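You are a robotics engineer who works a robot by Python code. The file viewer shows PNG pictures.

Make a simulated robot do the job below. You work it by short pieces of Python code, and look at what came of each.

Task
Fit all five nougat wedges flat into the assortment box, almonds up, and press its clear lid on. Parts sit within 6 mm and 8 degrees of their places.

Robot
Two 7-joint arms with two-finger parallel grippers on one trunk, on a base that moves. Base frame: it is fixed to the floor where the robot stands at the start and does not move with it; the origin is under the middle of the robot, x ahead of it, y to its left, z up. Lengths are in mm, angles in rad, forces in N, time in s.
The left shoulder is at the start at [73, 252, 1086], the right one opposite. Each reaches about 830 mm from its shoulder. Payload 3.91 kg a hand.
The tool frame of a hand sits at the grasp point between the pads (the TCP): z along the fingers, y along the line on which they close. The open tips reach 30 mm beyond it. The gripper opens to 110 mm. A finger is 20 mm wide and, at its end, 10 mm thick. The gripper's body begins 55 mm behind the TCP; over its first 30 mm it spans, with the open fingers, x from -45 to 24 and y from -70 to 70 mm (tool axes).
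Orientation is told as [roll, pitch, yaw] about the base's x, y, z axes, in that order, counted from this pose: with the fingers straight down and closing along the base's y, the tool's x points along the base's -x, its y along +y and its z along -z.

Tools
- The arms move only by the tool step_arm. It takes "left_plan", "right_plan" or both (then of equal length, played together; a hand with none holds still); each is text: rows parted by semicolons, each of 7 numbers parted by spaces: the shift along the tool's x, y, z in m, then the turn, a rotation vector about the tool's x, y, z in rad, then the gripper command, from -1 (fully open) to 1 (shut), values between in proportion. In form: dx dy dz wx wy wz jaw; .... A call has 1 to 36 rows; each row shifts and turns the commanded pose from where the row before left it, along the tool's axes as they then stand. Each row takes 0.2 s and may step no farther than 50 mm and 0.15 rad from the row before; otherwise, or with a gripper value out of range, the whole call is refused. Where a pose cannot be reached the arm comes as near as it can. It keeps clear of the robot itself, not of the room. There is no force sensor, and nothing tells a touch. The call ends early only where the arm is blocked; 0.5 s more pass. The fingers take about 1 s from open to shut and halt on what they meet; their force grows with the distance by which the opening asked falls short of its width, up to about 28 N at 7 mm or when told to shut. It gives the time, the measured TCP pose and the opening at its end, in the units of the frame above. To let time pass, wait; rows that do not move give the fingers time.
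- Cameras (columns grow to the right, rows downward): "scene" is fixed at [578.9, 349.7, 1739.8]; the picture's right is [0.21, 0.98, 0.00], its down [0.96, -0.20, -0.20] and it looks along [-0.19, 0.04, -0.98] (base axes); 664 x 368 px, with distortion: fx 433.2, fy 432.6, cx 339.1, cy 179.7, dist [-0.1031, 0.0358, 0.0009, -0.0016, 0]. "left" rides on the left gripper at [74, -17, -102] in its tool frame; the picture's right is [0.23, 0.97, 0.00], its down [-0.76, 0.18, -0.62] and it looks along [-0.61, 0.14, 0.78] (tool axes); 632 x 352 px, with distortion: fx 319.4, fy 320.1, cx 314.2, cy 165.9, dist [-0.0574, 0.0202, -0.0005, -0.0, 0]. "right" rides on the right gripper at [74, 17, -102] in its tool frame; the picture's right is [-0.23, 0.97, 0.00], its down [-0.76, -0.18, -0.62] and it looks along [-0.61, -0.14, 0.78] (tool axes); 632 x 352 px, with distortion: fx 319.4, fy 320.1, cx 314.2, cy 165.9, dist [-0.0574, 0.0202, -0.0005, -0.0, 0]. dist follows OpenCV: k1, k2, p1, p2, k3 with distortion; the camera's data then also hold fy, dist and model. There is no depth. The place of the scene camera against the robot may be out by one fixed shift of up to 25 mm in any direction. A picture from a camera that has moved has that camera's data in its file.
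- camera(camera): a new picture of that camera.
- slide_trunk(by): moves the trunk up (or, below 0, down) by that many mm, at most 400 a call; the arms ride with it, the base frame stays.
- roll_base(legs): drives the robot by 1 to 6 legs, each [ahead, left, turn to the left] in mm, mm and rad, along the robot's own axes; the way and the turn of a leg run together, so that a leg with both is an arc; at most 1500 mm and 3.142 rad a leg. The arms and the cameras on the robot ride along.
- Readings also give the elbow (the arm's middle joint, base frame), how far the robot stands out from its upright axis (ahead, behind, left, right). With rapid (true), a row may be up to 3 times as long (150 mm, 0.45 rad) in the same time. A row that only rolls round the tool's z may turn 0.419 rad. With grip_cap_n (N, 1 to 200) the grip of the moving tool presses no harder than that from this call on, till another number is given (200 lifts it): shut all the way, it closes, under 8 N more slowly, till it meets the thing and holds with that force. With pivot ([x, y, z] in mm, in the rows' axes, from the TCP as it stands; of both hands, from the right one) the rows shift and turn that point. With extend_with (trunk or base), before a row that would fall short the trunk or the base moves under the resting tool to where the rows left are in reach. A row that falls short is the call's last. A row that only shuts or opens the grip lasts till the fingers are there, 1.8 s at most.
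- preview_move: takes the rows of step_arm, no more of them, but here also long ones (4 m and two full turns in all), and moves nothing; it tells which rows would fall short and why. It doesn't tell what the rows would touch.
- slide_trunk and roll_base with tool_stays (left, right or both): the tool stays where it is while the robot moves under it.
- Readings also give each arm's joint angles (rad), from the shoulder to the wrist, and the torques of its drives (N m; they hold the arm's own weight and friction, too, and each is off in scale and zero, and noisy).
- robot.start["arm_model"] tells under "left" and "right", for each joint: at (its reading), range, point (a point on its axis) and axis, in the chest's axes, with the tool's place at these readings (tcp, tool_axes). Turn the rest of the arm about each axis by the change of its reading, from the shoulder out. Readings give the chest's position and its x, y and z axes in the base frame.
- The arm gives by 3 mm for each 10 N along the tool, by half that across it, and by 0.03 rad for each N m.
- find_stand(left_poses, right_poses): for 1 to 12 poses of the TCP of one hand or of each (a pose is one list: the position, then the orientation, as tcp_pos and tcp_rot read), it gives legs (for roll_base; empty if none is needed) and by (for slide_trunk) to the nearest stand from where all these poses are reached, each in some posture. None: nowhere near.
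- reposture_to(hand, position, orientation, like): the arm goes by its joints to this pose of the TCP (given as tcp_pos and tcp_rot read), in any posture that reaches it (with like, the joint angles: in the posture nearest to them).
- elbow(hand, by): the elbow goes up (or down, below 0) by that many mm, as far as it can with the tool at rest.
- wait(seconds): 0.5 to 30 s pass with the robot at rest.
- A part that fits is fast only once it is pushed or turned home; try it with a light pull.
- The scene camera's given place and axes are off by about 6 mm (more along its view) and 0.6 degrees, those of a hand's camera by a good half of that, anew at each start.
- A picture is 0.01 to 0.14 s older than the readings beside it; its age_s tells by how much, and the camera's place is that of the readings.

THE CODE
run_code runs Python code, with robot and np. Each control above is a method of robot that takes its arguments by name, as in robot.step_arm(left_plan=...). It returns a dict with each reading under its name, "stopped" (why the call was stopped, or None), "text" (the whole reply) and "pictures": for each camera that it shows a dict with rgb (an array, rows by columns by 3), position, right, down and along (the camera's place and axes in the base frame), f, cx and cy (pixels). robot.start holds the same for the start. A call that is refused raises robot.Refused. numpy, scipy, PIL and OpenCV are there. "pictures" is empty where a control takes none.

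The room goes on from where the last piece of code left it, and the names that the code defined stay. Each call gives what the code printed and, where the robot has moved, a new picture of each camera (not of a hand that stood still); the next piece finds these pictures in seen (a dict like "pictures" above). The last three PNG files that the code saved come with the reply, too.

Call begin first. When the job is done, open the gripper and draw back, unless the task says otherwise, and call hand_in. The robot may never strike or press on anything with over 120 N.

Request:
begin()

```text
The code runs in /workdir/runs/start0.
time: 0.0
left_tcp_pos: [287.1, 407.5, 1105.0]
left_tcp_rot: [0.0, -0.001, 0.001]
left_grip_width: 110.0
left_joint angles: [1.089, 2.025, -0.033, 2.229, 2.225, -1.738, 0.578]
left_joint torques: [1.95, 8.94, 5.02, -3.85, 0.03, -0.2, -0.09]
left_elbow: [23.8, 550.0, 1226.7]
right_tcp_pos: [429.3, 46.9, 1139.3]
right_tcp_rot: [-0.001, 0.0, 0.001]
right_grip_width: 110.0
right_joint angles: [2.534, 0.054, -1.342, 1.421, -1.169, 1.862, -1.665]
right_joint torques: [13.37, 2.81, 8.96, -2.77, -0.12, 0.17, -0.19]
right_elbow: [372.7, -242.4, 1230.3]
trunk travel left (down, up): [-350.0, 164.0]
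robot x, y, heading: [-0.1, -1.1, 0.002]
stands out: [478.0, 306.0, 632.0, 314.0]
chest position: [55.7, 1.1, 1096.3]
chest axes: [[0.8595, 0.0, -0.5112], [0.0, 1.0, 0.0], [0.5112, 0.0, 0.8595]]
at 0 s; pictures: scene, right, left
```

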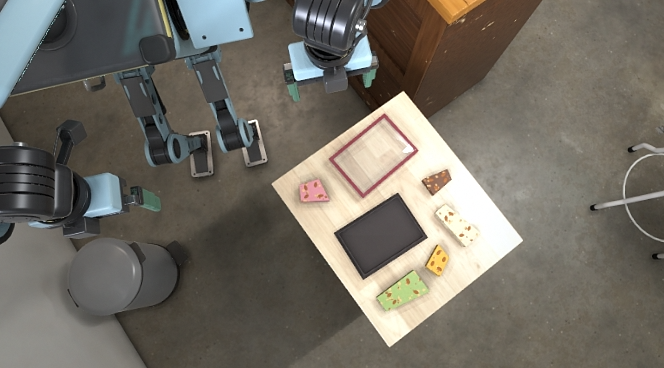

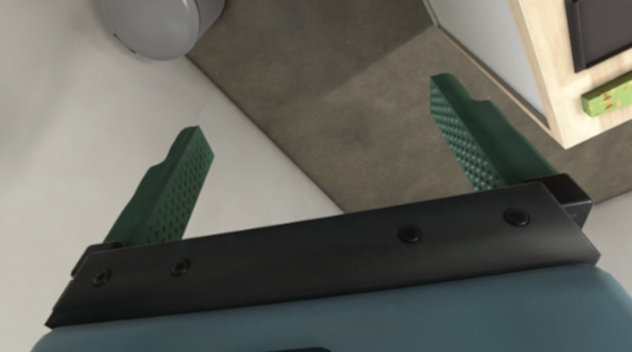

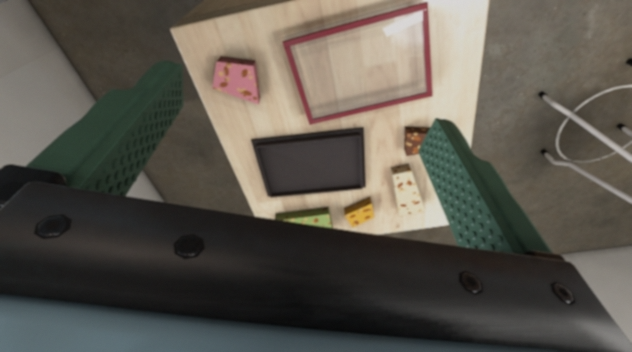

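```python
from PIL import Image
import cv2, json
s=robot.start
for k,v in s.items():
    if k not in('pictures','text'): print(k,v)
for c,p in s['pictures'].items():
    print(c,{k:v for k,v in p.items() if k!='rgb'}, p['rgb'].shape)
im=s['pictures']['scene']['rgb']
Image.fromarray(im[80:360,260:540]).resize((1120,1120),Image.BICUBIC).save('a.png')
im=s['pictures']['left']['rgb']
Image.fromarray(im[0:250,160:500]).resize((1360,1000),Image.BICUBIC).save('b.png')
```

```text
stopped None
time 0.0
left_tcp_pos [287.1, 407.5, 1105.0]
left_tcp_rot [0.0, -0.001, 0.001]
left_grip_width 110.0
left_joint angles [1.089, 2.025, -0.033, 2.229, 2.225, -1.738, 0.578]
left_joint torques [1.95, 8.94, 5.02, -3.85, 0.03, -0.2, -0.09]
left_elbow [23.8, 550.0, 1226.7]
right_tcp_pos [429.3, 46.9, 1139.3]
right_tcp_rot [-0.001, 0.0, 0.001]
right_grip_width 110.0
right_joint angles [2.534, 0.054, -1.342, 1.421, -1.169, 1.862, -1.665]
right_joint torques [13.37, 2.81, 8.96, -2.77, -0.12, 0.17, -0.19]
right_elbow [372.7, -242.4, 1230.3]
trunk travel left (down, up) [-350.0, 164.0]
robot x, y, heading [-0.1, -1.1, 0.002]
stands out [478.0, 306.0, 632.0, 314.0]
chest position [55.7, 1.1, 1096.3]
chest axes [[0.8595, 0.0, -0.5112], [0.0, 1.0, 0.0], [0.5112, 0.0, 0.8595]]
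arm_model {'left': {'at': [1.08909, 2.02423, -0.03281, 2.22844, 2.22564, -1.738, 0.5784], 'range': [[-1.15192, 2.96706], [-0.40143, 2.56563], [-2.56563, 2.56563], [0.03491, 2.51327], [-2.86234, 2.86234], [-2.00713, 2.00713], [-3.00197, 3.00197]], 'point': [[20.0, 182.0, 0.0], [20.0, 252.0, 0.0], [-18.8, 341.8, 20.3], [-94.5, 551.6, 93.7], [-33.4, 520.3, 170.2], [97.1, 407.9, 288.4], [125.2, 407.9, 241.2]], 'axis': [[0.0, -1.0, 0.0], [0.4634, 0.0, 0.8862], [0.3882, -0.899, -0.203], [0.781, 0.4378, -0.4454], [-0.6245, 0.5381, -0.5661], [-0.4692, -0.8379, -0.2789], [-0.5117, 0.0005, 0.8591]], 'slides': [False, False, False, False, False, False, False], 'tcp': [194.3, 407.8, 125.2], 'tool_axes': [[-0.8591, -0.001, -0.5117], [-0.0006, 1.0, -0.001], [0.5117, -0.0005, -0.8591]]}, 'right': {'at': [2.53335, 0.05393, -1.34216, 1.42122, -1.17024, 1.86192, -1.66522], 'range': [[-1.15192, 2.96706], [-0.40143, 2.56563], [-2.56563, 2.56563], [0.03491, 2.51327], [-2.86234, 2.86234], [-2.00713, 2.00713], [-3.00197, 3.00197]], 'point': [[20.0, -182.0, 0.0], [20.0, -252.0, 0.0], [77.0, -257.4, 81.8], [205.2, -240.7, 277.9], [216.0, -152.9, 330.2], [201.5, 46.3, 391.4], [229.7, 46.3, 344.1]], 'axis': [[0.0, -1.0, 0.0], [0.8207, 0.0, -0.5714], [0.5706, -0.0539, 0.8195], [-0.8063, -0.2264, 0.5465], [-0.0693, 0.9537, 0.2928], [-0.8554, 0.0942, -0.5093], [0.5116, 0.0, -0.8592]], 'slides': [False, False, False, False, False, False, False], 'tcp': [298.8, 46.3, 228.1], 'tool_axes': [[-0.8592, -0.0001, -0.5116], [-0.0001, 1.0, 0.0], [0.5116, 0.0, -0.8592]]}}
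scene {'position': array([ 578.9,  349.7, 1739.8]), 'right': array([0.2062, 0.9785, 0.    ]), 'down': array([ 0.9597, -0.2023, -0.1951]), 'along': array([-0.1909,  0.0402, -0.9808]), 'f': 433.2, 'cx': 339.1, 'cy': 179.7, 'fy': 432.6, 'dist': array([-0.1031,  0.0358,  0.0009, -0.0016,  0.    ]), 'model': 'radial', 'age_s': 0.098} (368, 664, 3)
right {'position': array([ 356.1,   63.9, 1240.5]), 'right': array([0.2273, 0.9739, 0.0018]), 'down': array([ 0.761 , -0.1788,  0.6236]), 'along': array([ 0.6076, -0.1403, -0.7817]), 'f': 319.4, 'cx': 314.2, 'cy': 165.9, 'fy': 320.1, 'dist': array([-0.0574,  0.0202, -0.0005, -0.    ,  0.    ]), 'model': 'radial', 'age_s': 0.082} (352, 632, 3)
left {'position': array([ 212.8,  389.3, 1206.8]), 'right': array([-2.277e-01,  9.737e-01, -6.000e-04]), 'down': array([0.7606, 0.1783, 0.6242]), 'along': array([ 0.6079,  0.1417, -0.7812]), 'f': 319.4, 'cx': 314.2, 'cy': 165.9, 'fy': 320.1, 'dist': array([-0.0574,  0.0202, -0.0005, -0.    ,  0.    ]), 'model': 'radial', 'age_s': 0.106} (352, 632, 3)
at 0 s; pictures: a.png, b.png
```

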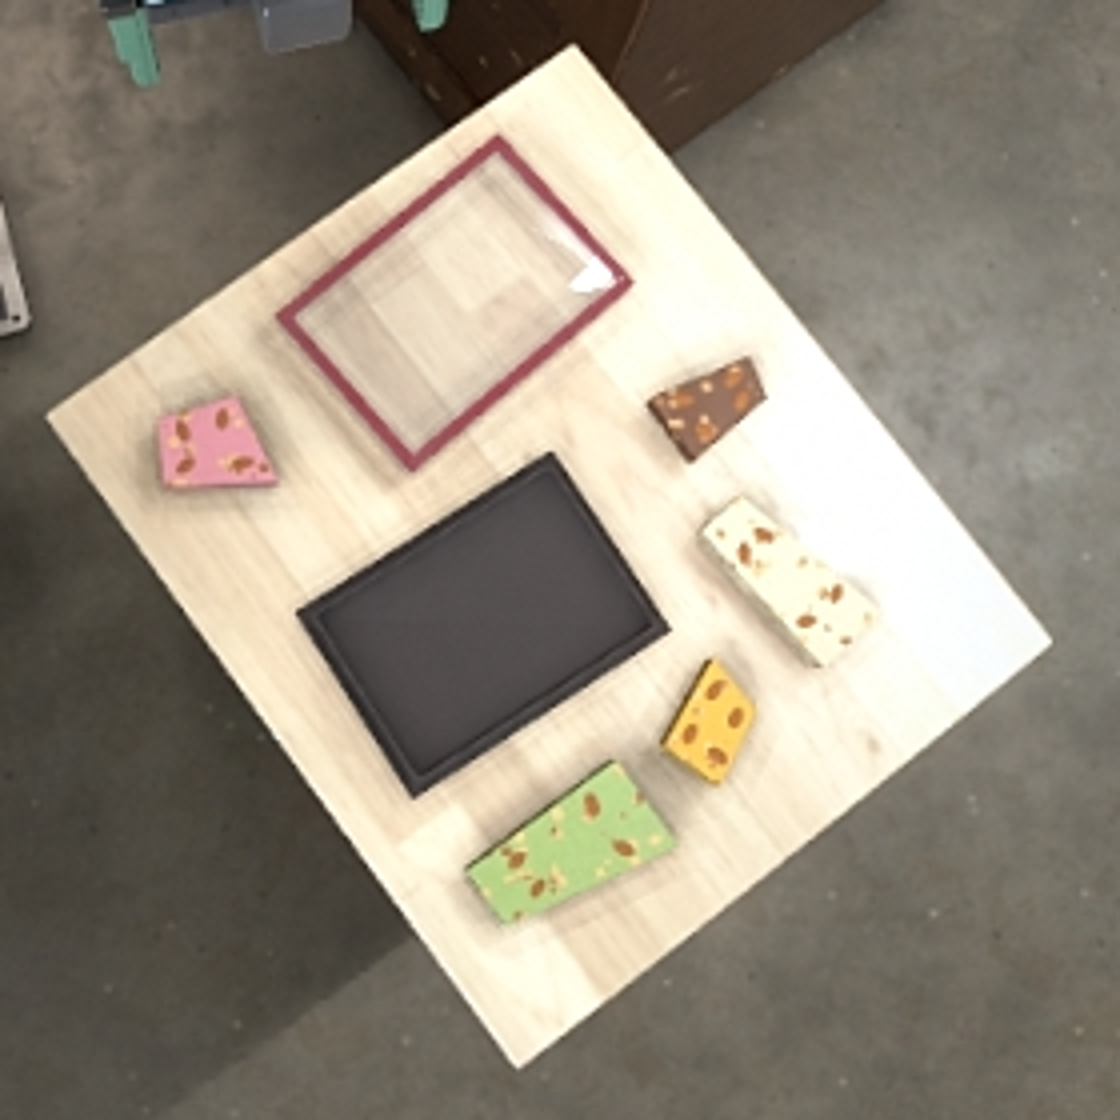

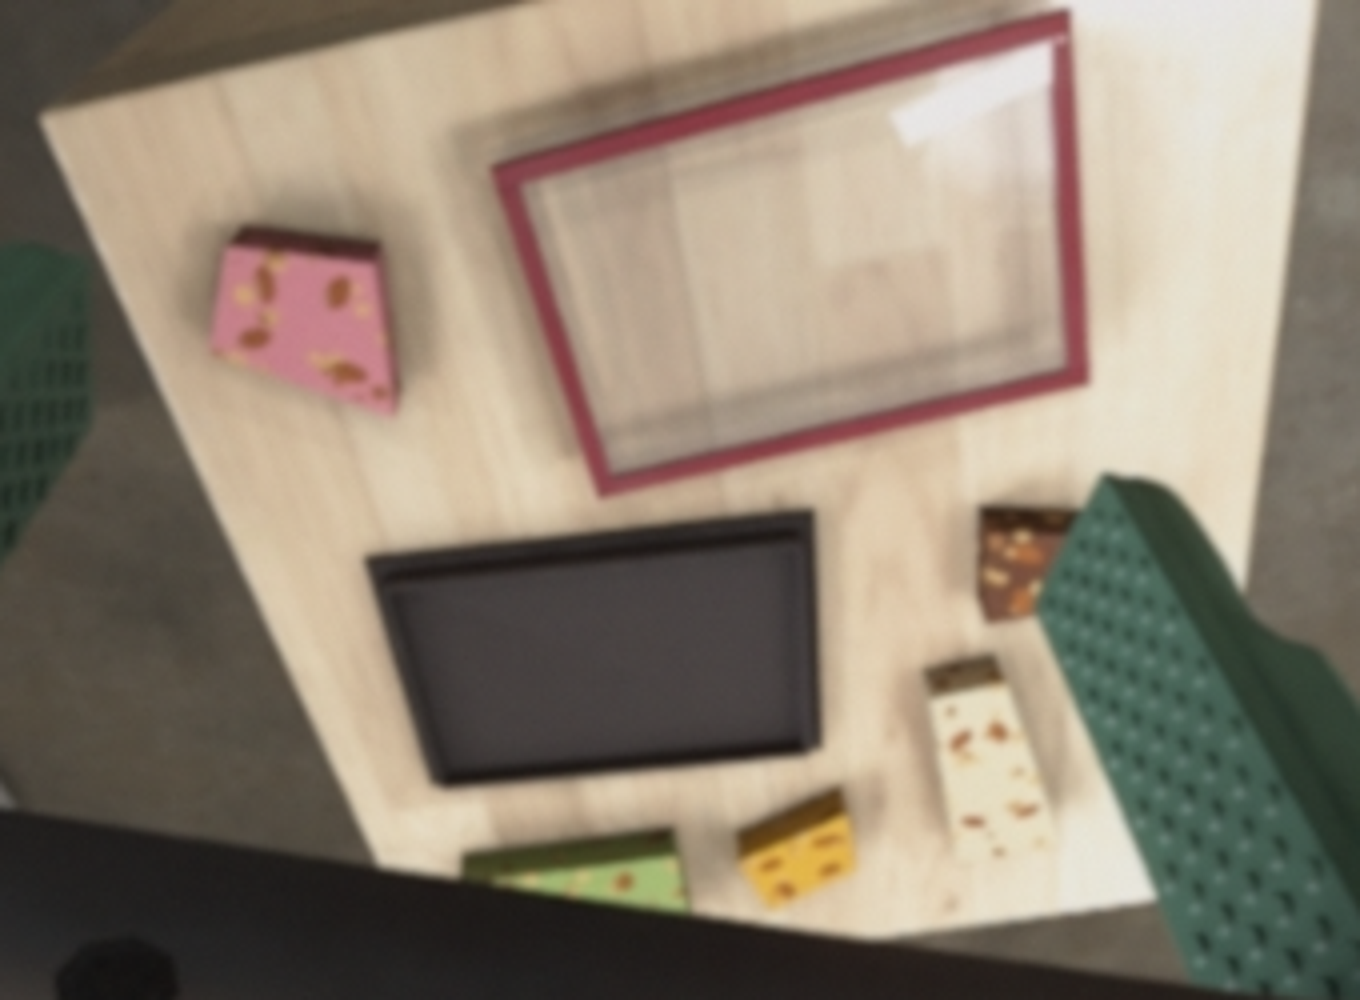

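```python
from scipy.spatial.transform import Rotation as Rot
np.set_printoptions(precision=2,suppress=True,linewidth=150)
def Kof(p): return np.array([[p['f'],0,p['cx']],[0,p['fy'],p['cy']],[0,0,1.]])
def Rc(p):
    M=np.array([p['right'],p['down'],p['along']],float).T
    u,_,vt=np.linalg.svd(M); return u@vt
def ray(p,uv):
    uv=np.array(uv,float).reshape(-1,1,2)
    n=cv2.undistortPointsIter(uv,Kof(p),np.array(p['dist'],float),None,None,(3,50,1e-9)).reshape(-1,2)
    d=np.c_[n,np.ones(len(n))]@Rc(p).T
    return d/np.linalg.norm(d,axis=1)[:,None]
def onz(p,uv,z):
    d=ray(p,uv); o=np.array(p['position'],float)
    return o+d*((z-o[2])/d[:,2])[:,None]
def proj(p,P):
    P=np.array(P,float).reshape(-1,3)
    q=(P-np.array(p['position']))@Rc(p)
    x=q[:,0]/q[:,2]; y=q[:,1]/q[:,2]; r2=x*x+y*y
    k1,k2,p1,p2,k3=p['dist']
    s=1+k1*r2+k2*r2*r2+k3*r2**3
    xd=x*s+2*p1*x*y+p2*(r2+2*x*x); yd=y*s+p1*(r2+2*y*y)+2*p2*x*y
    return np.c_[xd*p['f']+p['cx'],yd*p['fy']+p['cy']]
def tri(obs):
    A=np.zeros((3,3));b=np.zeros(3)
    for p,uv in obs:
        d=ray(p,uv)[0];M=np.eye(3)-np.outer(d,d);A+=M;b+=M@np.array(p['position'])
    X=np.linalg.solve(A,b)
    return X,[float(np.round(np.linalg.norm(proj(p,X)[0]-uv),1)) for p,uv in obs]
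S0=s['pictures']['scene'];L0=s['pictures']['left']
a=lambda x,y:np.array([260+x/4-.5,80+y/4-.5]); b=lambda x,y:np.array([160+x/4-.5,y/4-.5])
for n,u,v in [('tab',a(47,415),b(40,117)),('lid1',a(276,317),b(493,168)),('lid2',a(499,135),b(1070,10)),('lid3',a(634,282),b(1089,383)),('lid4',a(413,472),b(601,497)),
 ('box1',a(297,611),b(367,558)),('box2',a(553,451),b(813,510)),('box3',a(671,630),b(820,746)),('box4',a(415,799),b(436,785)),('pink',a(277,485),b(398,415)),('pink',a(165,486),b(210,350)),('yel',a(718,786),b(772,908)),('white',a(820,667),b(960,862))]:
    print(n,*tri([(S0,u),(L0,v)]))
```

```text
tab [367.62 235.34 780.6 ] [1.0, 2.0]
lid1 [344.49 377.18 799.87] [1.0, 1.8]
lid2 [262.36 528.25 801.35] [3.2, 6.6]
lid3 [365.7  579.85 813.93] [3.3, 5.6]
lid4 [447.03 433.57 810.84] [1.7, 2.6]
box1 [506.58 354.77 790.63] [0.8, 1.1]
box2 [447.67 515.47 788.59] [2.1, 3.0]
box3 [558.34 555.25 793.42] [2.1, 2.7]
box4 [618.3  397.13 794.72] [1.3, 1.6]
pink [437.45 358.77 798.71] [1.1, 1.8]
pink [425.57 295.95 802.36] [0.2, 0.3]
yel [643.88 557.27 812.71] [2.8, 3.1]
white [593.67 627.7  814.46] [3.6, 4.4]
at 0 s; pictures: none, as the robot has not moved
```

```python
import pickle,time
R0=np.diag([-1.,1,-1])
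def rpy2R(r): return Rot.from_euler('xyz',r).as_matrix()@R0
def R2rpy(R): return Rot.from_matrix(R@R0).as_euler('xyz')
ST=dict(s); JAW={'left':-1.,'right':-1.}
def upd(r):
    for k,v in r.items():
        if k not in('pictures',): ST[k]=v
    return r
def pose(h): return np.array(ST[h+'_tcp_pos'],float),rpy2R(ST[h+'_tcp_rot'])
def w2j(w): return float(np.clip(1-2*w/110,-1,1))
def mkrows(p0,Ra,p1,Rb,jaw,step=35,rstep=0.12,n=None):
    rv=Rot.from_matrix(Ra.T@Rb).as_rotvec()
    if n is None: n=int(max(1,np.ceil(np.linalg.norm(p1-p0)/step),np.ceil(np.linalg.norm(rv)/rstep)))
    rows=[];R=Ra.copy();dR=Rot.from_rotvec(rv/n).as_matrix()
    for i in range(n):
        d=R.T@(p1-p0)/n/1000
        rows.append(list(d)+list(rv/n)+[jaw]);R=R@dR
    return rows
def txt(rows): return '; '.join(' '.join('%.6f'%x for x in r) for r in rows)
def path(h,wps,jaw=None,step=35,rstep=0.12):
    if jaw is None: jaw=JAW[h]
    p,R=pose(h);rows=[]
    for q,Q in wps:
        q=np.array(q,float); Q=R if Q is None else Q
        rows+=mkrows(p,R,q,Q,jaw,step,rstep);p,R=q,Q
    return rows
def prev(h,wps,**k):
    r=robot.preview_move(**{h+'_plan':txt(path(h,wps,step=200,rstep=0.5))});return r['text']
def go(h,wps,jaw=None,step=35,rstep=0.12,verbose=True,**kw):
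    rows=path(h,wps,jaw,step,rstep)
    if jaw is not None: JAW[h]=jaw
    for i in range(0,len(rows),36):
        r=upd(robot.step_arm(**{h+'_plan':txt(rows[i:i+36])},**kw))
        if r['stopped']: print('STOPPED',r['stopped']);break
    p,R=pose(h);q,Q=wps[-1]
    if verbose: print(h,'at',p,np.round(ST[h+'_tcp_rot'],3).tolist(),'err',p-np.array(q),'' if Q is None else round(np.linalg.norm(Rot.from_matrix(Q.T@R).as_rotvec()),4),'w',ST[h+'_grip_width'],'t',ST['time'])
    return r
def Rd(yaw,pitch=0,roll=0): return rpy2R([roll,pitch,yaw])
PICS=[]
def snap(c='left',save=None):
    r=upd(robot.camera(camera=c));p=dict(r['pictures'][c]);p['cam']=c
    if c!='scene': p['tp'],p['tR']=pose(c)
    PICS.append(p)
    if save: Image.fromarray(p['rgb']).resize((p['rgb'].shape[1]*2,p['rgb'].shape[0]*2),Image.BICUBIC).save(save)
    return p
for uv in [(272,184),(403,91),(523,240),(390,347)]: print(onz(S0,uv,780))
print(prev('left',[([440,440,1020],Rd(0.35,0.4))]))
```

```text
[[370.51 238.73 780.  ]]
[[213.   581.89 780.  ]]
[[612.28 764.75 780.  ]]
[[770.27 420.37 780.  ]]
every row is in reach
at 0 s; pictures: scene
```

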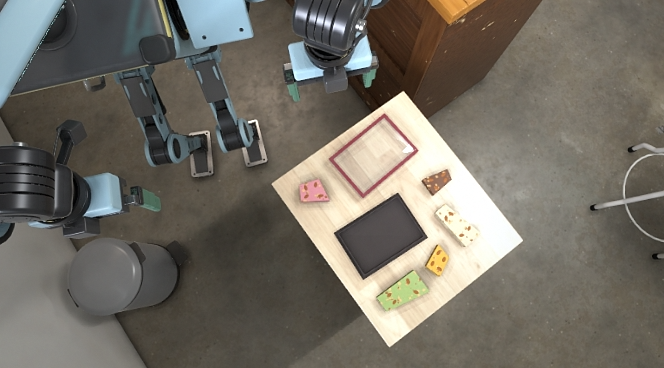

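```python
go('left',[([520,480,1000],Rd(0.2,0.45))])
p=snap('left','a.png');print(ST['left_joint angles'],ST['left_elbow'])
```

```text
left at [519.5 479.6 998.2] [-0.002, 0.451, 0.195] err [-0.5 -0.4 -1.8] 0.0046 w 110.0 t 2.1
[-0.4, 2.428, 0.471, 1.026, 2.388, -1.785, 0.148] [294.8, 460.0, 1219.1]
at 2 s; pictures: scene, left, a.png
```

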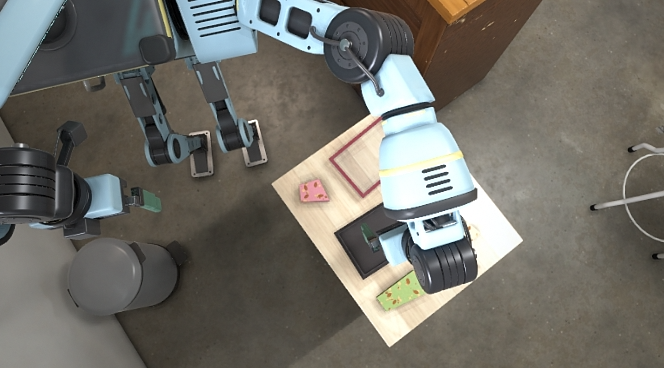

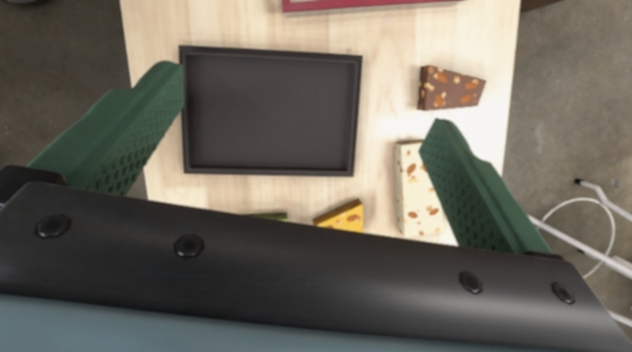

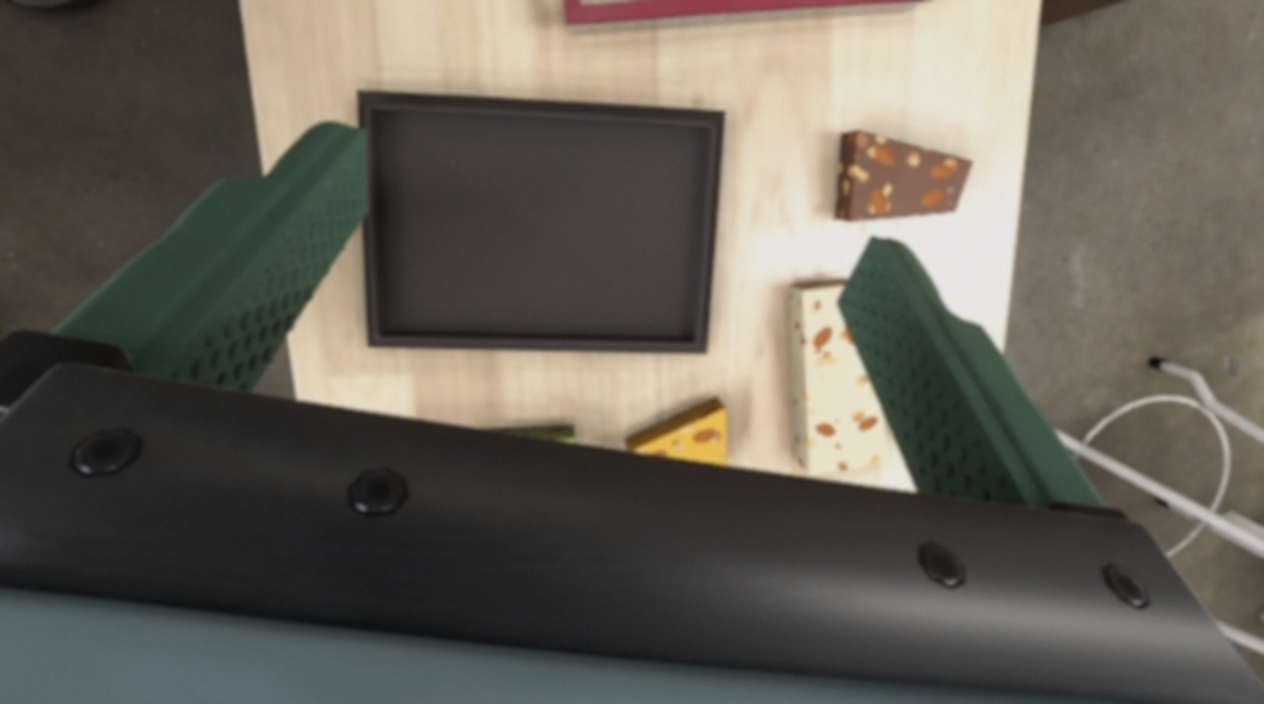

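```python
p=PICS[-1]
CT=p['tR'].T@(p['position']-p['tp']); CR=p['tR'].T@Rc(p); print(CT,CR)
def lookpose(T,R,dist,uv=(305,110)):
    d=np.array([(uv[0]-314.2)/319.4,(uv[1]-165.9)/320.1,1]);d/=np.linalg.norm(d)
    return np.array(T,float)-R@CR@d*dist-R@CT,R
views=[('green',[655,455,800],0.2,0.3,220),('yel',[620,555,800],0.3,0.3,200),('white',[545,615,800],0.4,0.35,220),('brown',[450,590,800],0.4,0.4,200),('lid',[355,480,800],0.2,0.3,270),('pink',[415,320,800],0.2,0.4,200),('box',[533,455,790],0.2,0.4,250)]
def sheet(ps,name,cols=2,sc=1):
    ims=[p['rgb'] for p in ps]
    while len(ims)%cols: ims.append(np.zeros_like(ims[0]))
    im=np.vstack([np.hstack(ims[i:i+cols]) for i in range(0,len(ims),cols)])
    Image.fromarray(im).resize((int(im.shape[1]*sc),int(im.shape[0]*sc)),Image.BICUBIC).save(name)
for n,T,y,pt,d in views:
    q,Q=lookpose(T,Rd(y,pt),d);print(n,q)
    t=prev('left',[(q,Q)])
    if 'every row' not in t: print(t);continue
    go('left',[(q,Q)]);robot.wait(seconds=0.5);p=snap();p['name']=n
sheet(PICS[1:],'a.png')
```

```text
[  73.71  -16.36 -101.82] [[ 0.23 -0.76 -0.61]
 [ 0.97  0.18  0.14]
 [-0.   -0.62  0.78]]
green [653.42 452.72 896.06]
left hand would fall short: row 1 (row 1: joint 2 at its end (1 is at the shoulder); short by 63.0 mm and 0.052 rad; no clear posture reaches the last pose from here; it does with the base 100.0 mm ahead and 0.0 to the left; it does with the tool turned by [0.419, -0.297, -0.105] rad about the base axes; with extend_with the robot looks for a place from which the rows are in reach)
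yel [621.84 555.3  876.5 ]
left hand would fall short: row 1 (row 1: joint 2 at its end (1 is at the shoulder); short by 71.0 mm and 0.087 rad; no clear posture reaches the last pose from here; it does with the base 100.0 mm ahead and 0.0 to the left; it does with the tool turned by [0.157, -0.506, 0.0] rad about the base axes; with extend_with the robot looks for a place from which the rows are in reach)
white [548.33 614.32 896.04]
left hand would fall short: row 1 (row 1: the arm is stretched; short by 34.0 mm and 0.035 rad; no clear posture reaches the last pose from here; it does with the base 100.0 mm ahead and 0.0 to the left; it does with the tool turned by [0.471, -0.209, -0.122] rad about the base axes; with extend_with the robot looks for a place from which the rows are in reach)
brown [458.83 593.45 875.93]
left at [458.6 596.  877.8] [-0.002, 0.396, 0.405] err [-0.23  2.55  1.87] 0.0073 w 110.0 t 3.8
lid [344.82 471.74 944.95]
left at [343.8 470.7 944.6] [0.002, 0.301, 0.2] err [-1.02 -1.04 -0.35] 0.0022 w 110.0 t 5.9
pink [424.34 321.63 875.93]
left at [422.9 321.  874.6] [0.003, 0.405, 0.199] err [-1.44 -0.63 -1.33] 0.0061 w 110.0 t 8.1
box [538.57 451.63 915.54]
left at [538.3 449.4 915.3] [-0.007, 0.4, 0.195] err [-0.27 -2.23 -0.24] 0.0068 w 110.0 t 10.3
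at 11 s; pictures: scene, left, a.png
```

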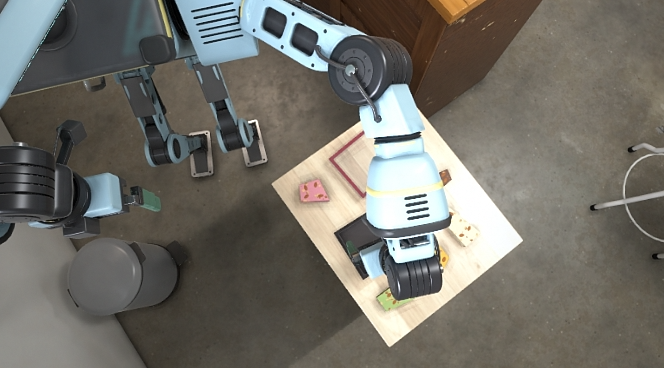

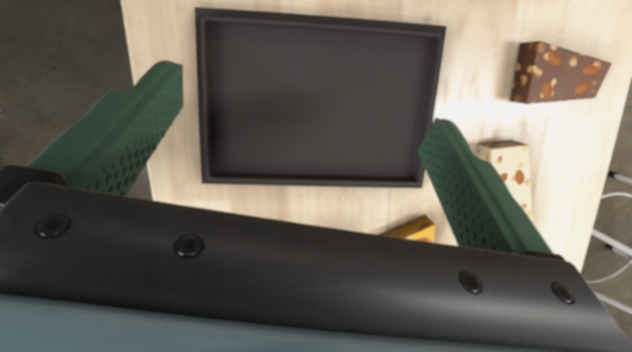

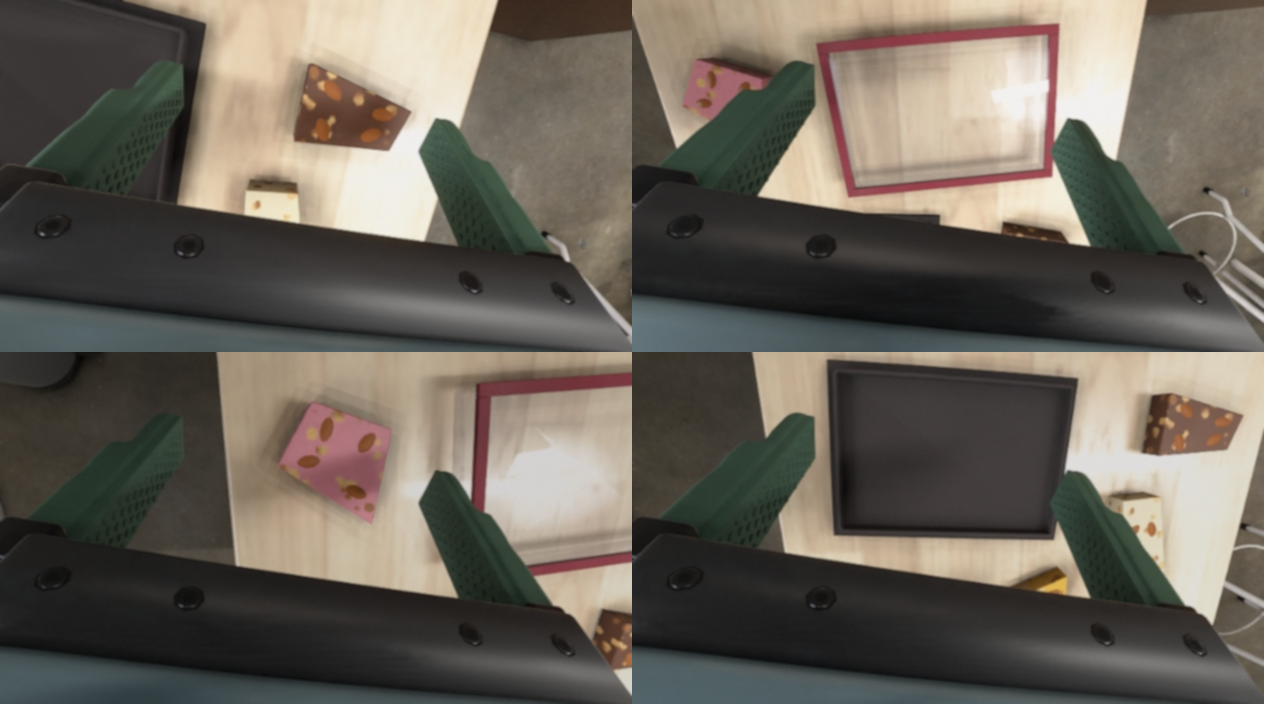

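```python
print('cab floor',onz(S0,[(428,118),(481,80),(352,82)],0))
for z in (800,900,1000): print(z,onz(S0,[(450,23),(428,0),(485,0)],z))
print('bin',onz(S0,[(112,280),(70,280),(110,238),(150,270)],450),onz(S0,[(178,270)],0))
print('left thing',onz(S0,[(170,58),(5,96)],750),onz(S0,[(170,58),(5,96)],400))
P={p.get('name','top'):p for p in PICS}
Image.fromarray(P['lid']['rgb'][0:220,160:460]).resize((1200,880),Image.BICUBIC).save('a.png')
Image.fromarray(P['box']['rgb'][0:220,160:460]).resize((1200,880),Image.BICUBIC).save('b.png')
Image.fromarray(P['pink']['rgb'][0:240,332:632]).resize((1200,960),Image.BICUBIC).save('c.png')
for z in (800,810,820):
    X=onz(P['lid'],[(185,44),(427,24),(421,176),(216,196)],z);print(z,X,np.linalg.norm(X-np.roll(X,1,0),axis=1))
```

```text
cab floor [[  56.29  845.8     0.  ]
 [ -67.5  1120.52    0.  ]
 [-169.38  564.4     0.  ]]
800 [[ 69.74 733.83 800.  ]
 [ -2.77 697.33 800.  ]
 [ 23.28 839.   800.  ]]
900 [[123.92 692.96 900.  ]
 [ 59.12 660.34 900.  ]
 [ 82.4  786.93 900.  ]]
1000 [[ 178.09  652.08 1000.  ]
 [ 121.01  623.35 1000.  ]
 [ 141.52  734.87 1000.  ]]
bin [[ 486.96 -323.22  450.  ]
 [ 462.19 -453.21  450.  ]
 [ 361.   -314.56  450.  ]
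 [ 480.06 -204.    450.  ]] [[ 467.76 -284.12    0.  ]]
left thing [[  -9.27   37.38  750.  ]
 [  -5.16 -401.16  750.  ]] [[-217.26  -73.06  400.  ]
 [-211.69 -666.67  400.  ]]
800 [[343.52 372.89 800.  ]
 [253.98 538.42 800.  ]
 [368.28 601.14 800.  ]
 [458.07 434.2  800.  ]] [129.92 188.19 130.38 189.55]
810 [[342.19 375.66 810.  ]
 [256.05 534.91 810.  ]
 [366.01 595.25 810.  ]
 [452.39 434.65 810.  ]] [124.99 181.05 125.43 182.36]
820 [[340.86 378.44 820.  ]
 [258.11 531.39 820.  ]
 [363.74 589.36 820.  ]
 [446.71 435.09 820.  ]] [120.06 173.9  120.48 175.16]
at 11 s; pictures: a.png, b.png, c.png
```

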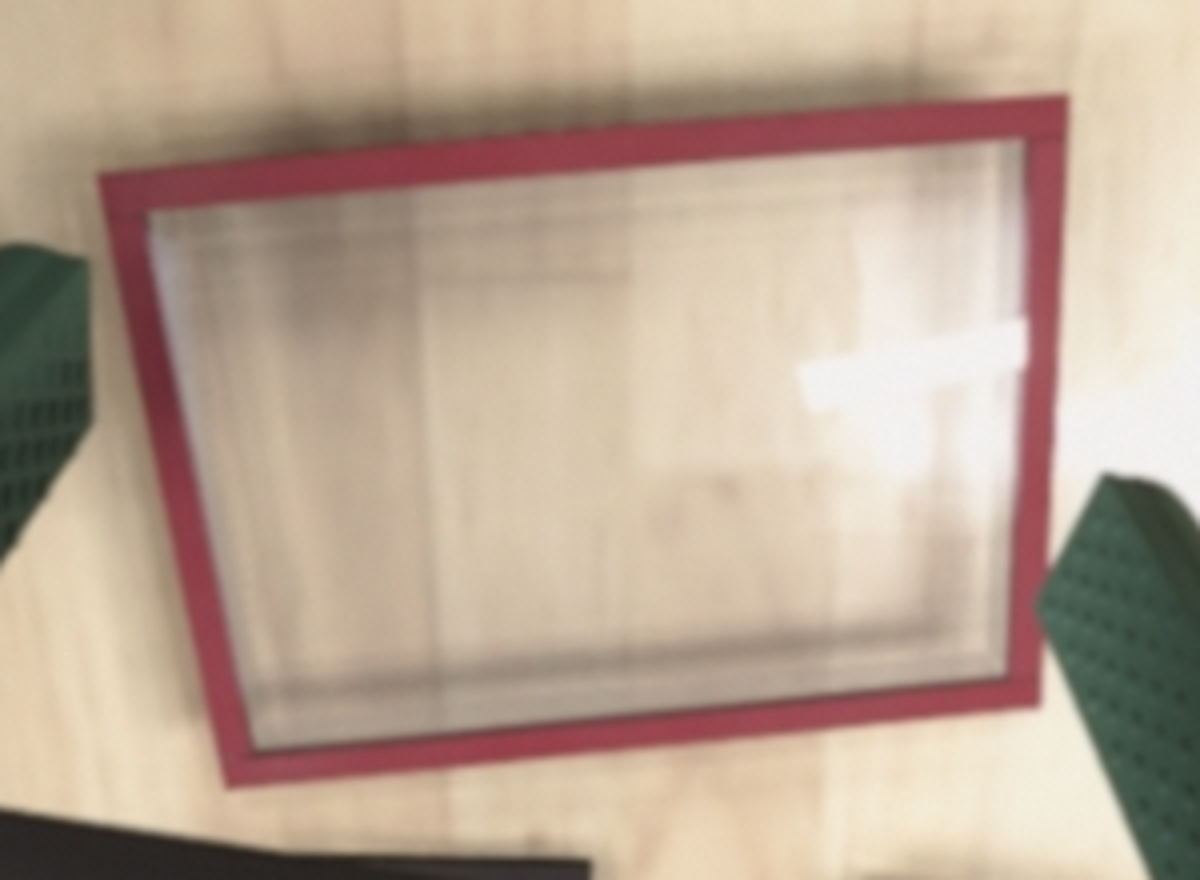

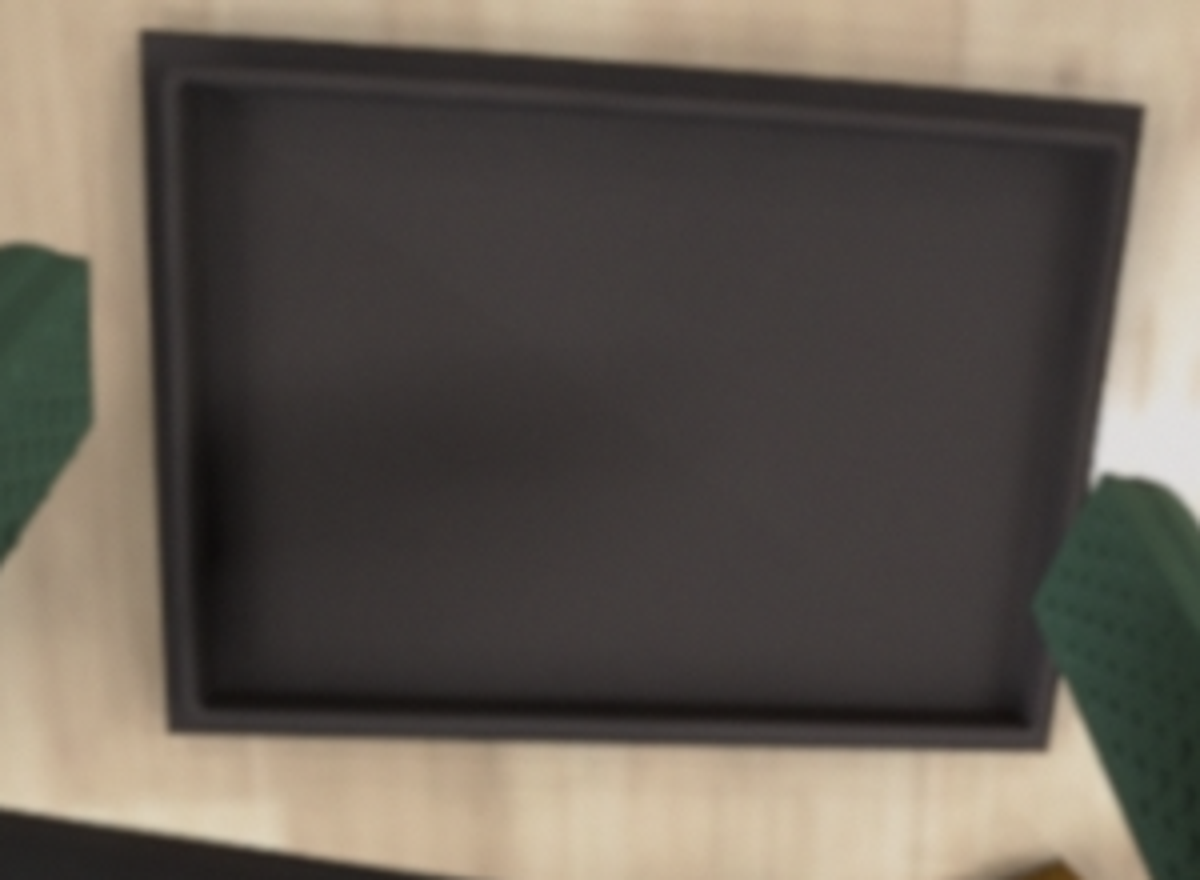

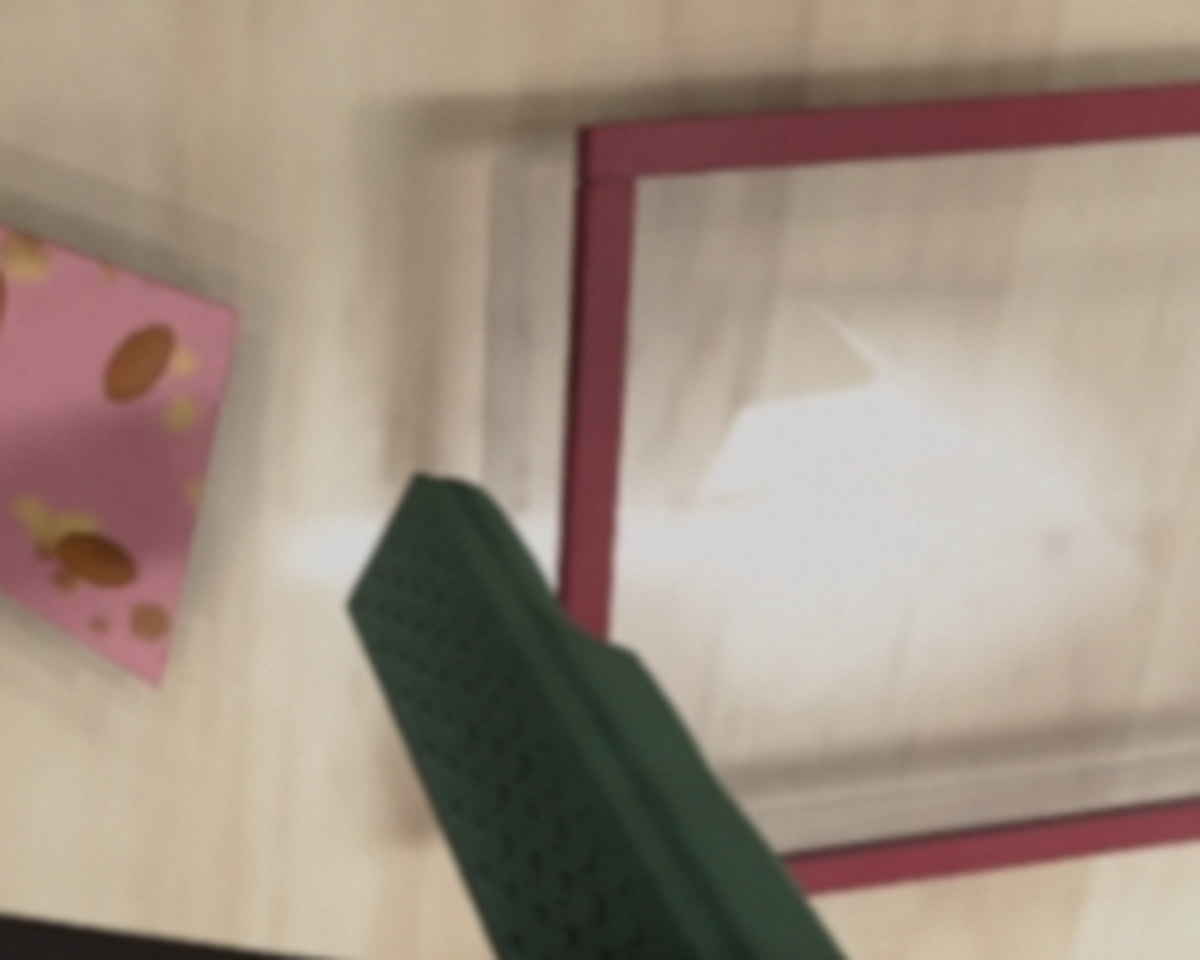

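```python
def desc(X):
    X=np.array(X)[:,:2];e=np.roll(X,-1,0)-X;L=np.linalg.norm(e,axis=1)
    an=[np.degrees(np.arccos(-e[i-1]@e[i]/L[i-1]/L[i])) for i in range(len(X))]
    A=.5*np.sum(X[:,0]*np.roll(X[:,1],-1)-X[:,1]*np.roll(X[:,0],-1))
    return 'c %s len %s ang %s area %.0f'%(X.mean(0),L.round(1),np.round(an,1),A)
PX={'green':[a(467,873),a(504,925),a(676,841),a(613,762)],
'white':[a(702,530),a(820,667),a(879,609),a(745,496)],
'yel':[a(712,660),a(664,748),a(718,786),a(756,710)],
'brown':[a(648,402),a(692,462),a(766,397),a(749,357)],
'pink':[a(160,418),a(165,486),a(277,485),a(236,398)],
'box':[a(297,611),a(415,799),a(671,630),a(553,451)]}
for k,v in PX.items(): print(k,desc(onz(S0,v,803 if k!='box' else 790)))
print(desc(onz(P['pink'],[(311,50),(279,112),(372,171),(391,78)],805)))
print(desc(onz(P['brown'],[(309,63),(294,141),(389,150),(411,111)],805)))
print(desc(onz(P['box'],[(160+180/4,85/4),(160+200/4,705/4),(160+1030/4,722/4),(160+1118/4,150/4)],795)))
```

```text
green c [660.72 466.05] len [ 33.1 101.6  52.9  97.5] ang [ 90.6 100.6  76.8  91.9] area 4228
white c [544.16 617.97] len [97.1 46.4 94.9 31. ] ang [ 87.7  87.3  83.4 101.6] area 3687
yel c [614.2  558.38] len [54.2 35.  45.7 35.4] ang [ 71.1  94.9  83.4 110.6] area 1702
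brown c [443.7  602.36] len [40.9 56.6 24.3 63.3] ang [ 79.4  84.3 110.   86.4] area 1920
pink c [409.32 324.36] len [38.  61.2 53.6 43.2] ang [ 99.9  94.6  65.3 100.1] area 2300
box c [533.25 452.38] len [119.5 167.7 117.7 167.7] ang [89.7 89.6 90.4 90.2] area 19887
c [402.5  336.06] len [40.3 70.2 58.9 50.9] ang [100.8  94.5  65.6  99.1] area 2890
c [436.98 615.18] len [47.4 61.5 27.9 70.2] ang [ 77.7  84.9 110.4  87. ] area 2431
c [526.85 462.  ] len [113.7 170.  113.  171.3] ang [90.  89.8 90.9 89.4] area 19342
at 11 s; pictures: none, as the robot has not moved
```

```python
Image.fromarray(S0['rgb'][0:220,0:400]).resize((1600,880),Image.BICUBIC).save('a.png')
print(onz(S0,[(95,88),(200,178),(200,130),(255,165),(255,120)],0))
```

```text
[[-388.79 -549.89    0.  ]
 [ 114.45 -140.25    0.  ]
 [ -91.87 -111.07    0.  ]
 [ 107.71   93.52    0.  ]
 [ -85.77  126.01    0.  ]]
at 11 s; pictures: a.png
```

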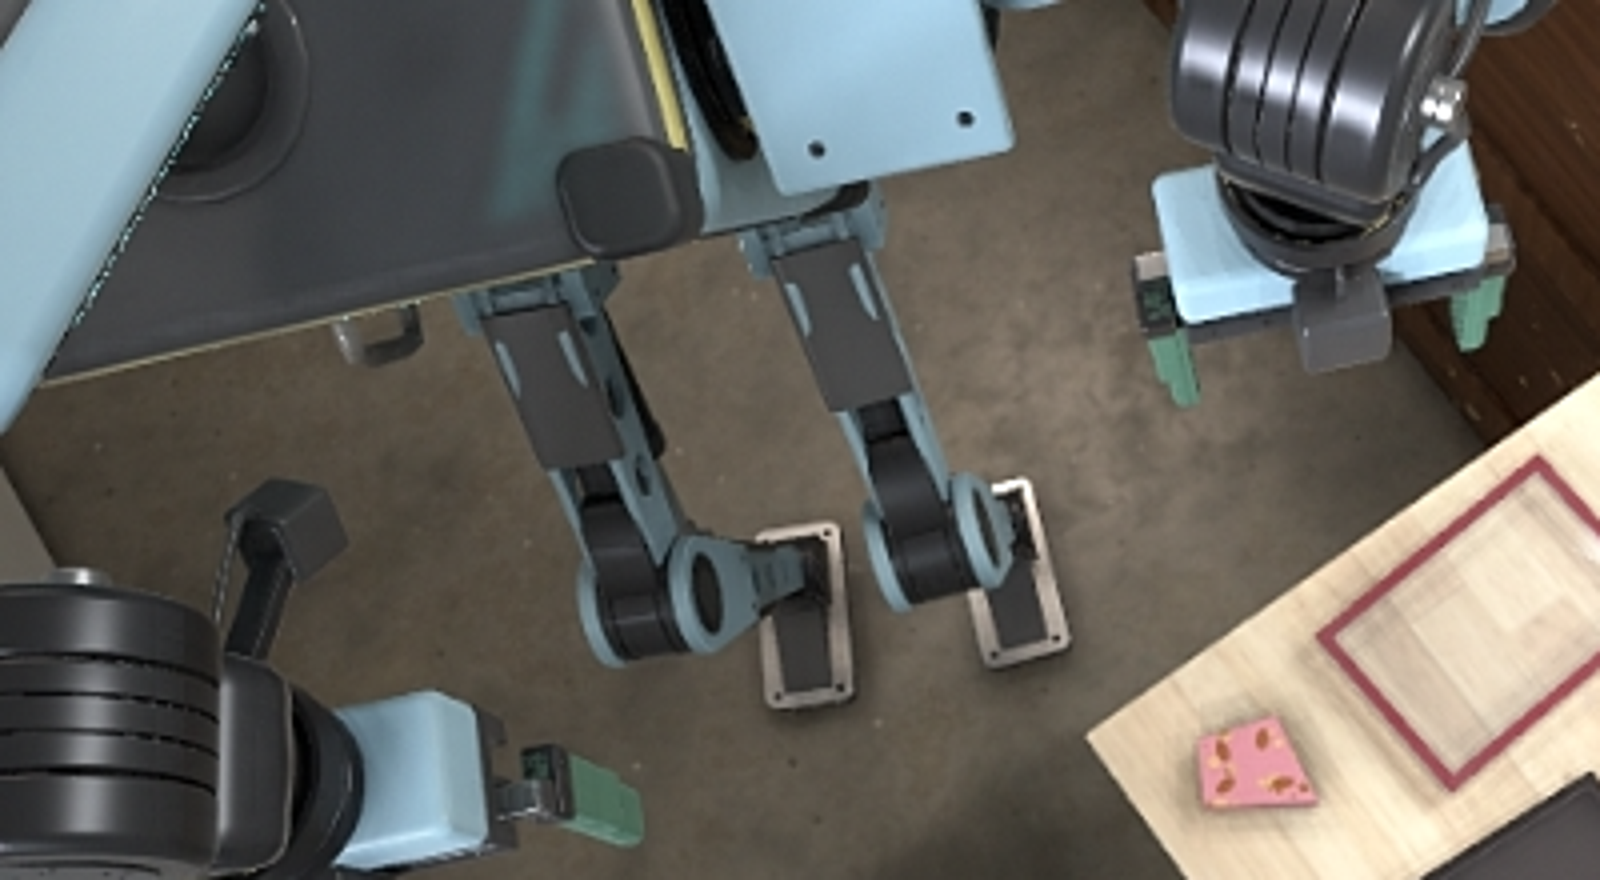

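```python
go('left',[([480,420,1000],Rd(0.1,0.2)),([380,330,1090],Rd(0,0))])
r=upd(robot.roll_base(legs=[[0,0,0.426],[170,200,0]]));print(r['text'])
```

```text
left at [ 380.4  333.3 1090.3] [0.01, -0.002, 0.0] err [0.4 3.3 0.3] 0.0102 w 110.0 t 13.0
time: 20.9
left_tcp_pos: [273.3, 681.9, 1090.4]
left_tcp_rot: [0.009, 0.001, 0.426]
left_grip_width: 110.0
left_joint angles: [0.281, 2.112, 0.646, 2.094, 2.185, -1.585, 0.773]
left_joint torques: [7.23, 7.95, 5.6, -4.45, -0.02, -0.12, -0.02]
left_elbow: [-22.0, 764.6, 1260.2]
right_tcp_pos: [437.1, 441.4, 1139.5]
right_tcp_rot: [-0.001, 0.002, 0.423]
right_grip_width: 110.0
right_joint angles: [2.536, 0.054, -1.34, 1.421, -1.169, 1.864, -1.665]
right_joint torques: [13.42, 2.98, 8.66, -2.47, -0.05, 0.22, -0.19]
right_elbow: [500.6, 156.9, 1231.2]
trunk travel left (down, up): [-349.0, 165.0]
robot x, y, heading: [62.5, 222.2, 0.426]
stands out: [478.0, 306.0, 608.0, 314.0]
chest position: [112.9, 244.8, 1095.2]
chest axes: [[0.7835, 0.3524, -0.5119], [-0.4102, 0.912, 0.0], [0.4668, 0.21, 0.8591]]
stopped in leg 2: the robot was blocked (the scanner: something stands in the base's way); the commanded pose is now the measured one
at 21 s; pictures: scene, right, left
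```

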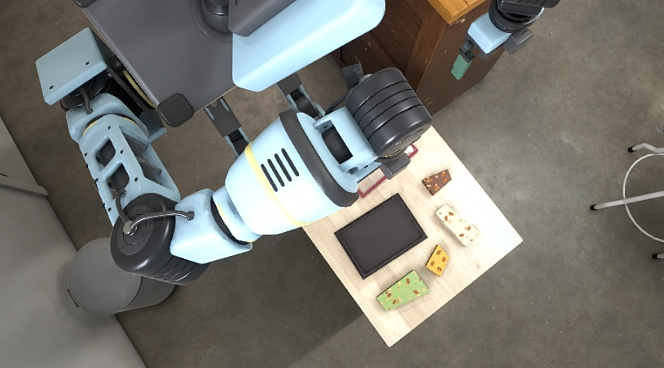

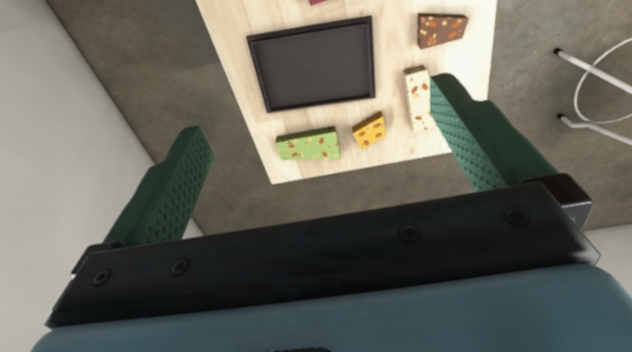

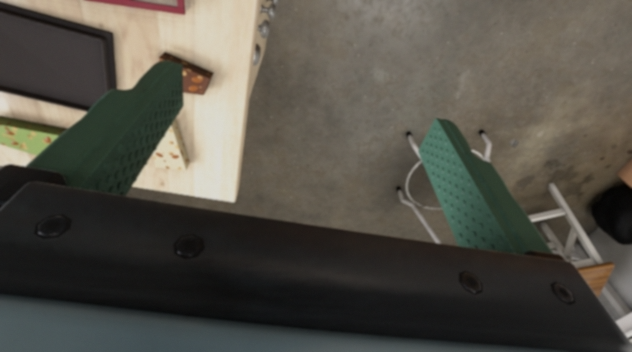

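```python
TH=0.426
def W(u,v,z): return np.array([u*np.cos(TH)-v*np.sin(TH),u*np.sin(TH)+v*np.cos(TH),z])
def UV(p):
    p=np.array(p,float);q=p.copy();q[...,0]=p[...,0]*np.cos(TH)+p[...,1]*np.sin(TH);q[...,1]=-p[...,0]*np.sin(TH)+p[...,1]*np.cos(TH);return q
p=snap('right');p['name']='r0'
CAM={'left':(CT,CR),'right':(p['tR'].T@(p['position']-p['tp']),p['tR'].T@Rc(p))};print(CAM)
def lookpose(h,T,R,dist,uv=(315,105)):
    ct,cr=CAM[h]
    d=np.array([(uv[0]-314.2)/319.4,(uv[1]-165.9)/320.1,1]);d/=np.linalg.norm(d)
    return np.array(T,float)-R@cr@d*dist-R@ct,R
def survey(h,views):
    out=[]
    for n,T,y,pt,d in views:
        q,Q=lookpose(h,T,Rd(y,pt),d)
        if q[2]<885: print(n,'too low',q);continue
        t=prev(h,[(q,Q)])
        if 'every row' not in t: print(n,q,t[:200]);continue
        go(h,[(q,Q)]);upd(robot.wait(seconds=0.6));p=snap(h);p['name']=n;out.append(p)
    return out
V=survey('right',[('r_all',[560,510,810],TH+0.2,0.3,380),('r_green',[650,465,815],TH+0.2,0.35,225),('r_yel',[610,560,815],TH+0.4,0.3,215),('r_white',[540,620,815],TH+0.8,0.3,240),('r_box',[527,462,800],TH+0.2,0.4,270),('r_pink',[403,335,815],TH+0.2,0.4,215)])
sheet(V,'a.png');print(ST['right_joint angles'])
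```

```text
{'left': (array([  73.71,  -16.36, -101.82]), array([[ 0.23, -0.76, -0.61],
       [ 0.97,  0.18,  0.14],
       [-0.  , -0.62,  0.78]])), 'right': (array([  75.65,   18.18, -100.27]), array([[-0.23, -0.76, -0.61],
       [ 0.97, -0.18, -0.14],
       [-0.  , -0.62,  0.78]]))}
r_all [ 528.86  512.57 1064.03] right hand would fall short: row 1 (row 1: the arm would meet the robot's body; short by 35.0 mm and 0.087 rad; no clear posture reaches the last pose from here; it does with the base 100.0 mm ahead a
r_green [654.14 473.69 916.93] right hand would fall short: row 2 (row 2: the arm is stretched; short by 58.0 mm and 0.07 rad; no clear posture reaches the last pose from here; it does with the base 100.0 mm ahead and 0.0 to the le
r_yel [610.8  566.19 907.43] right hand would fall short: row 2 (row 2: the arm would meet the robot's body; short by 136.0 mm and 0.227 rad; no clear posture reaches the last pose from here; it does with the base 200.0 mm ahead 
r_white [534.47 622.76 931.91] right hand would fall short: row 1, 2 (row 1: the arm would meet the robot's body; short by 36.0 mm and 0.105 rad; no clear posture reaches the last pose from here; it does with the base 141.0 mm ahea
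right at [527.  476.8 945.8] [0.0, 0.397, 0.629] err [-2.82  1.44 -0.22] 0.0042 w 110.0 t 23.0
right at [412.5 345.1 906.9] [0.001, 0.402, 0.627] err [ 0.03 -1.19  0.44] 0.0023 w 110.0 t 25.3
[2.171, 0.302, -1.646, 1.833, -1.138, 1.602, -1.827]
at 26 s; pictures: scene, right, a.png
```

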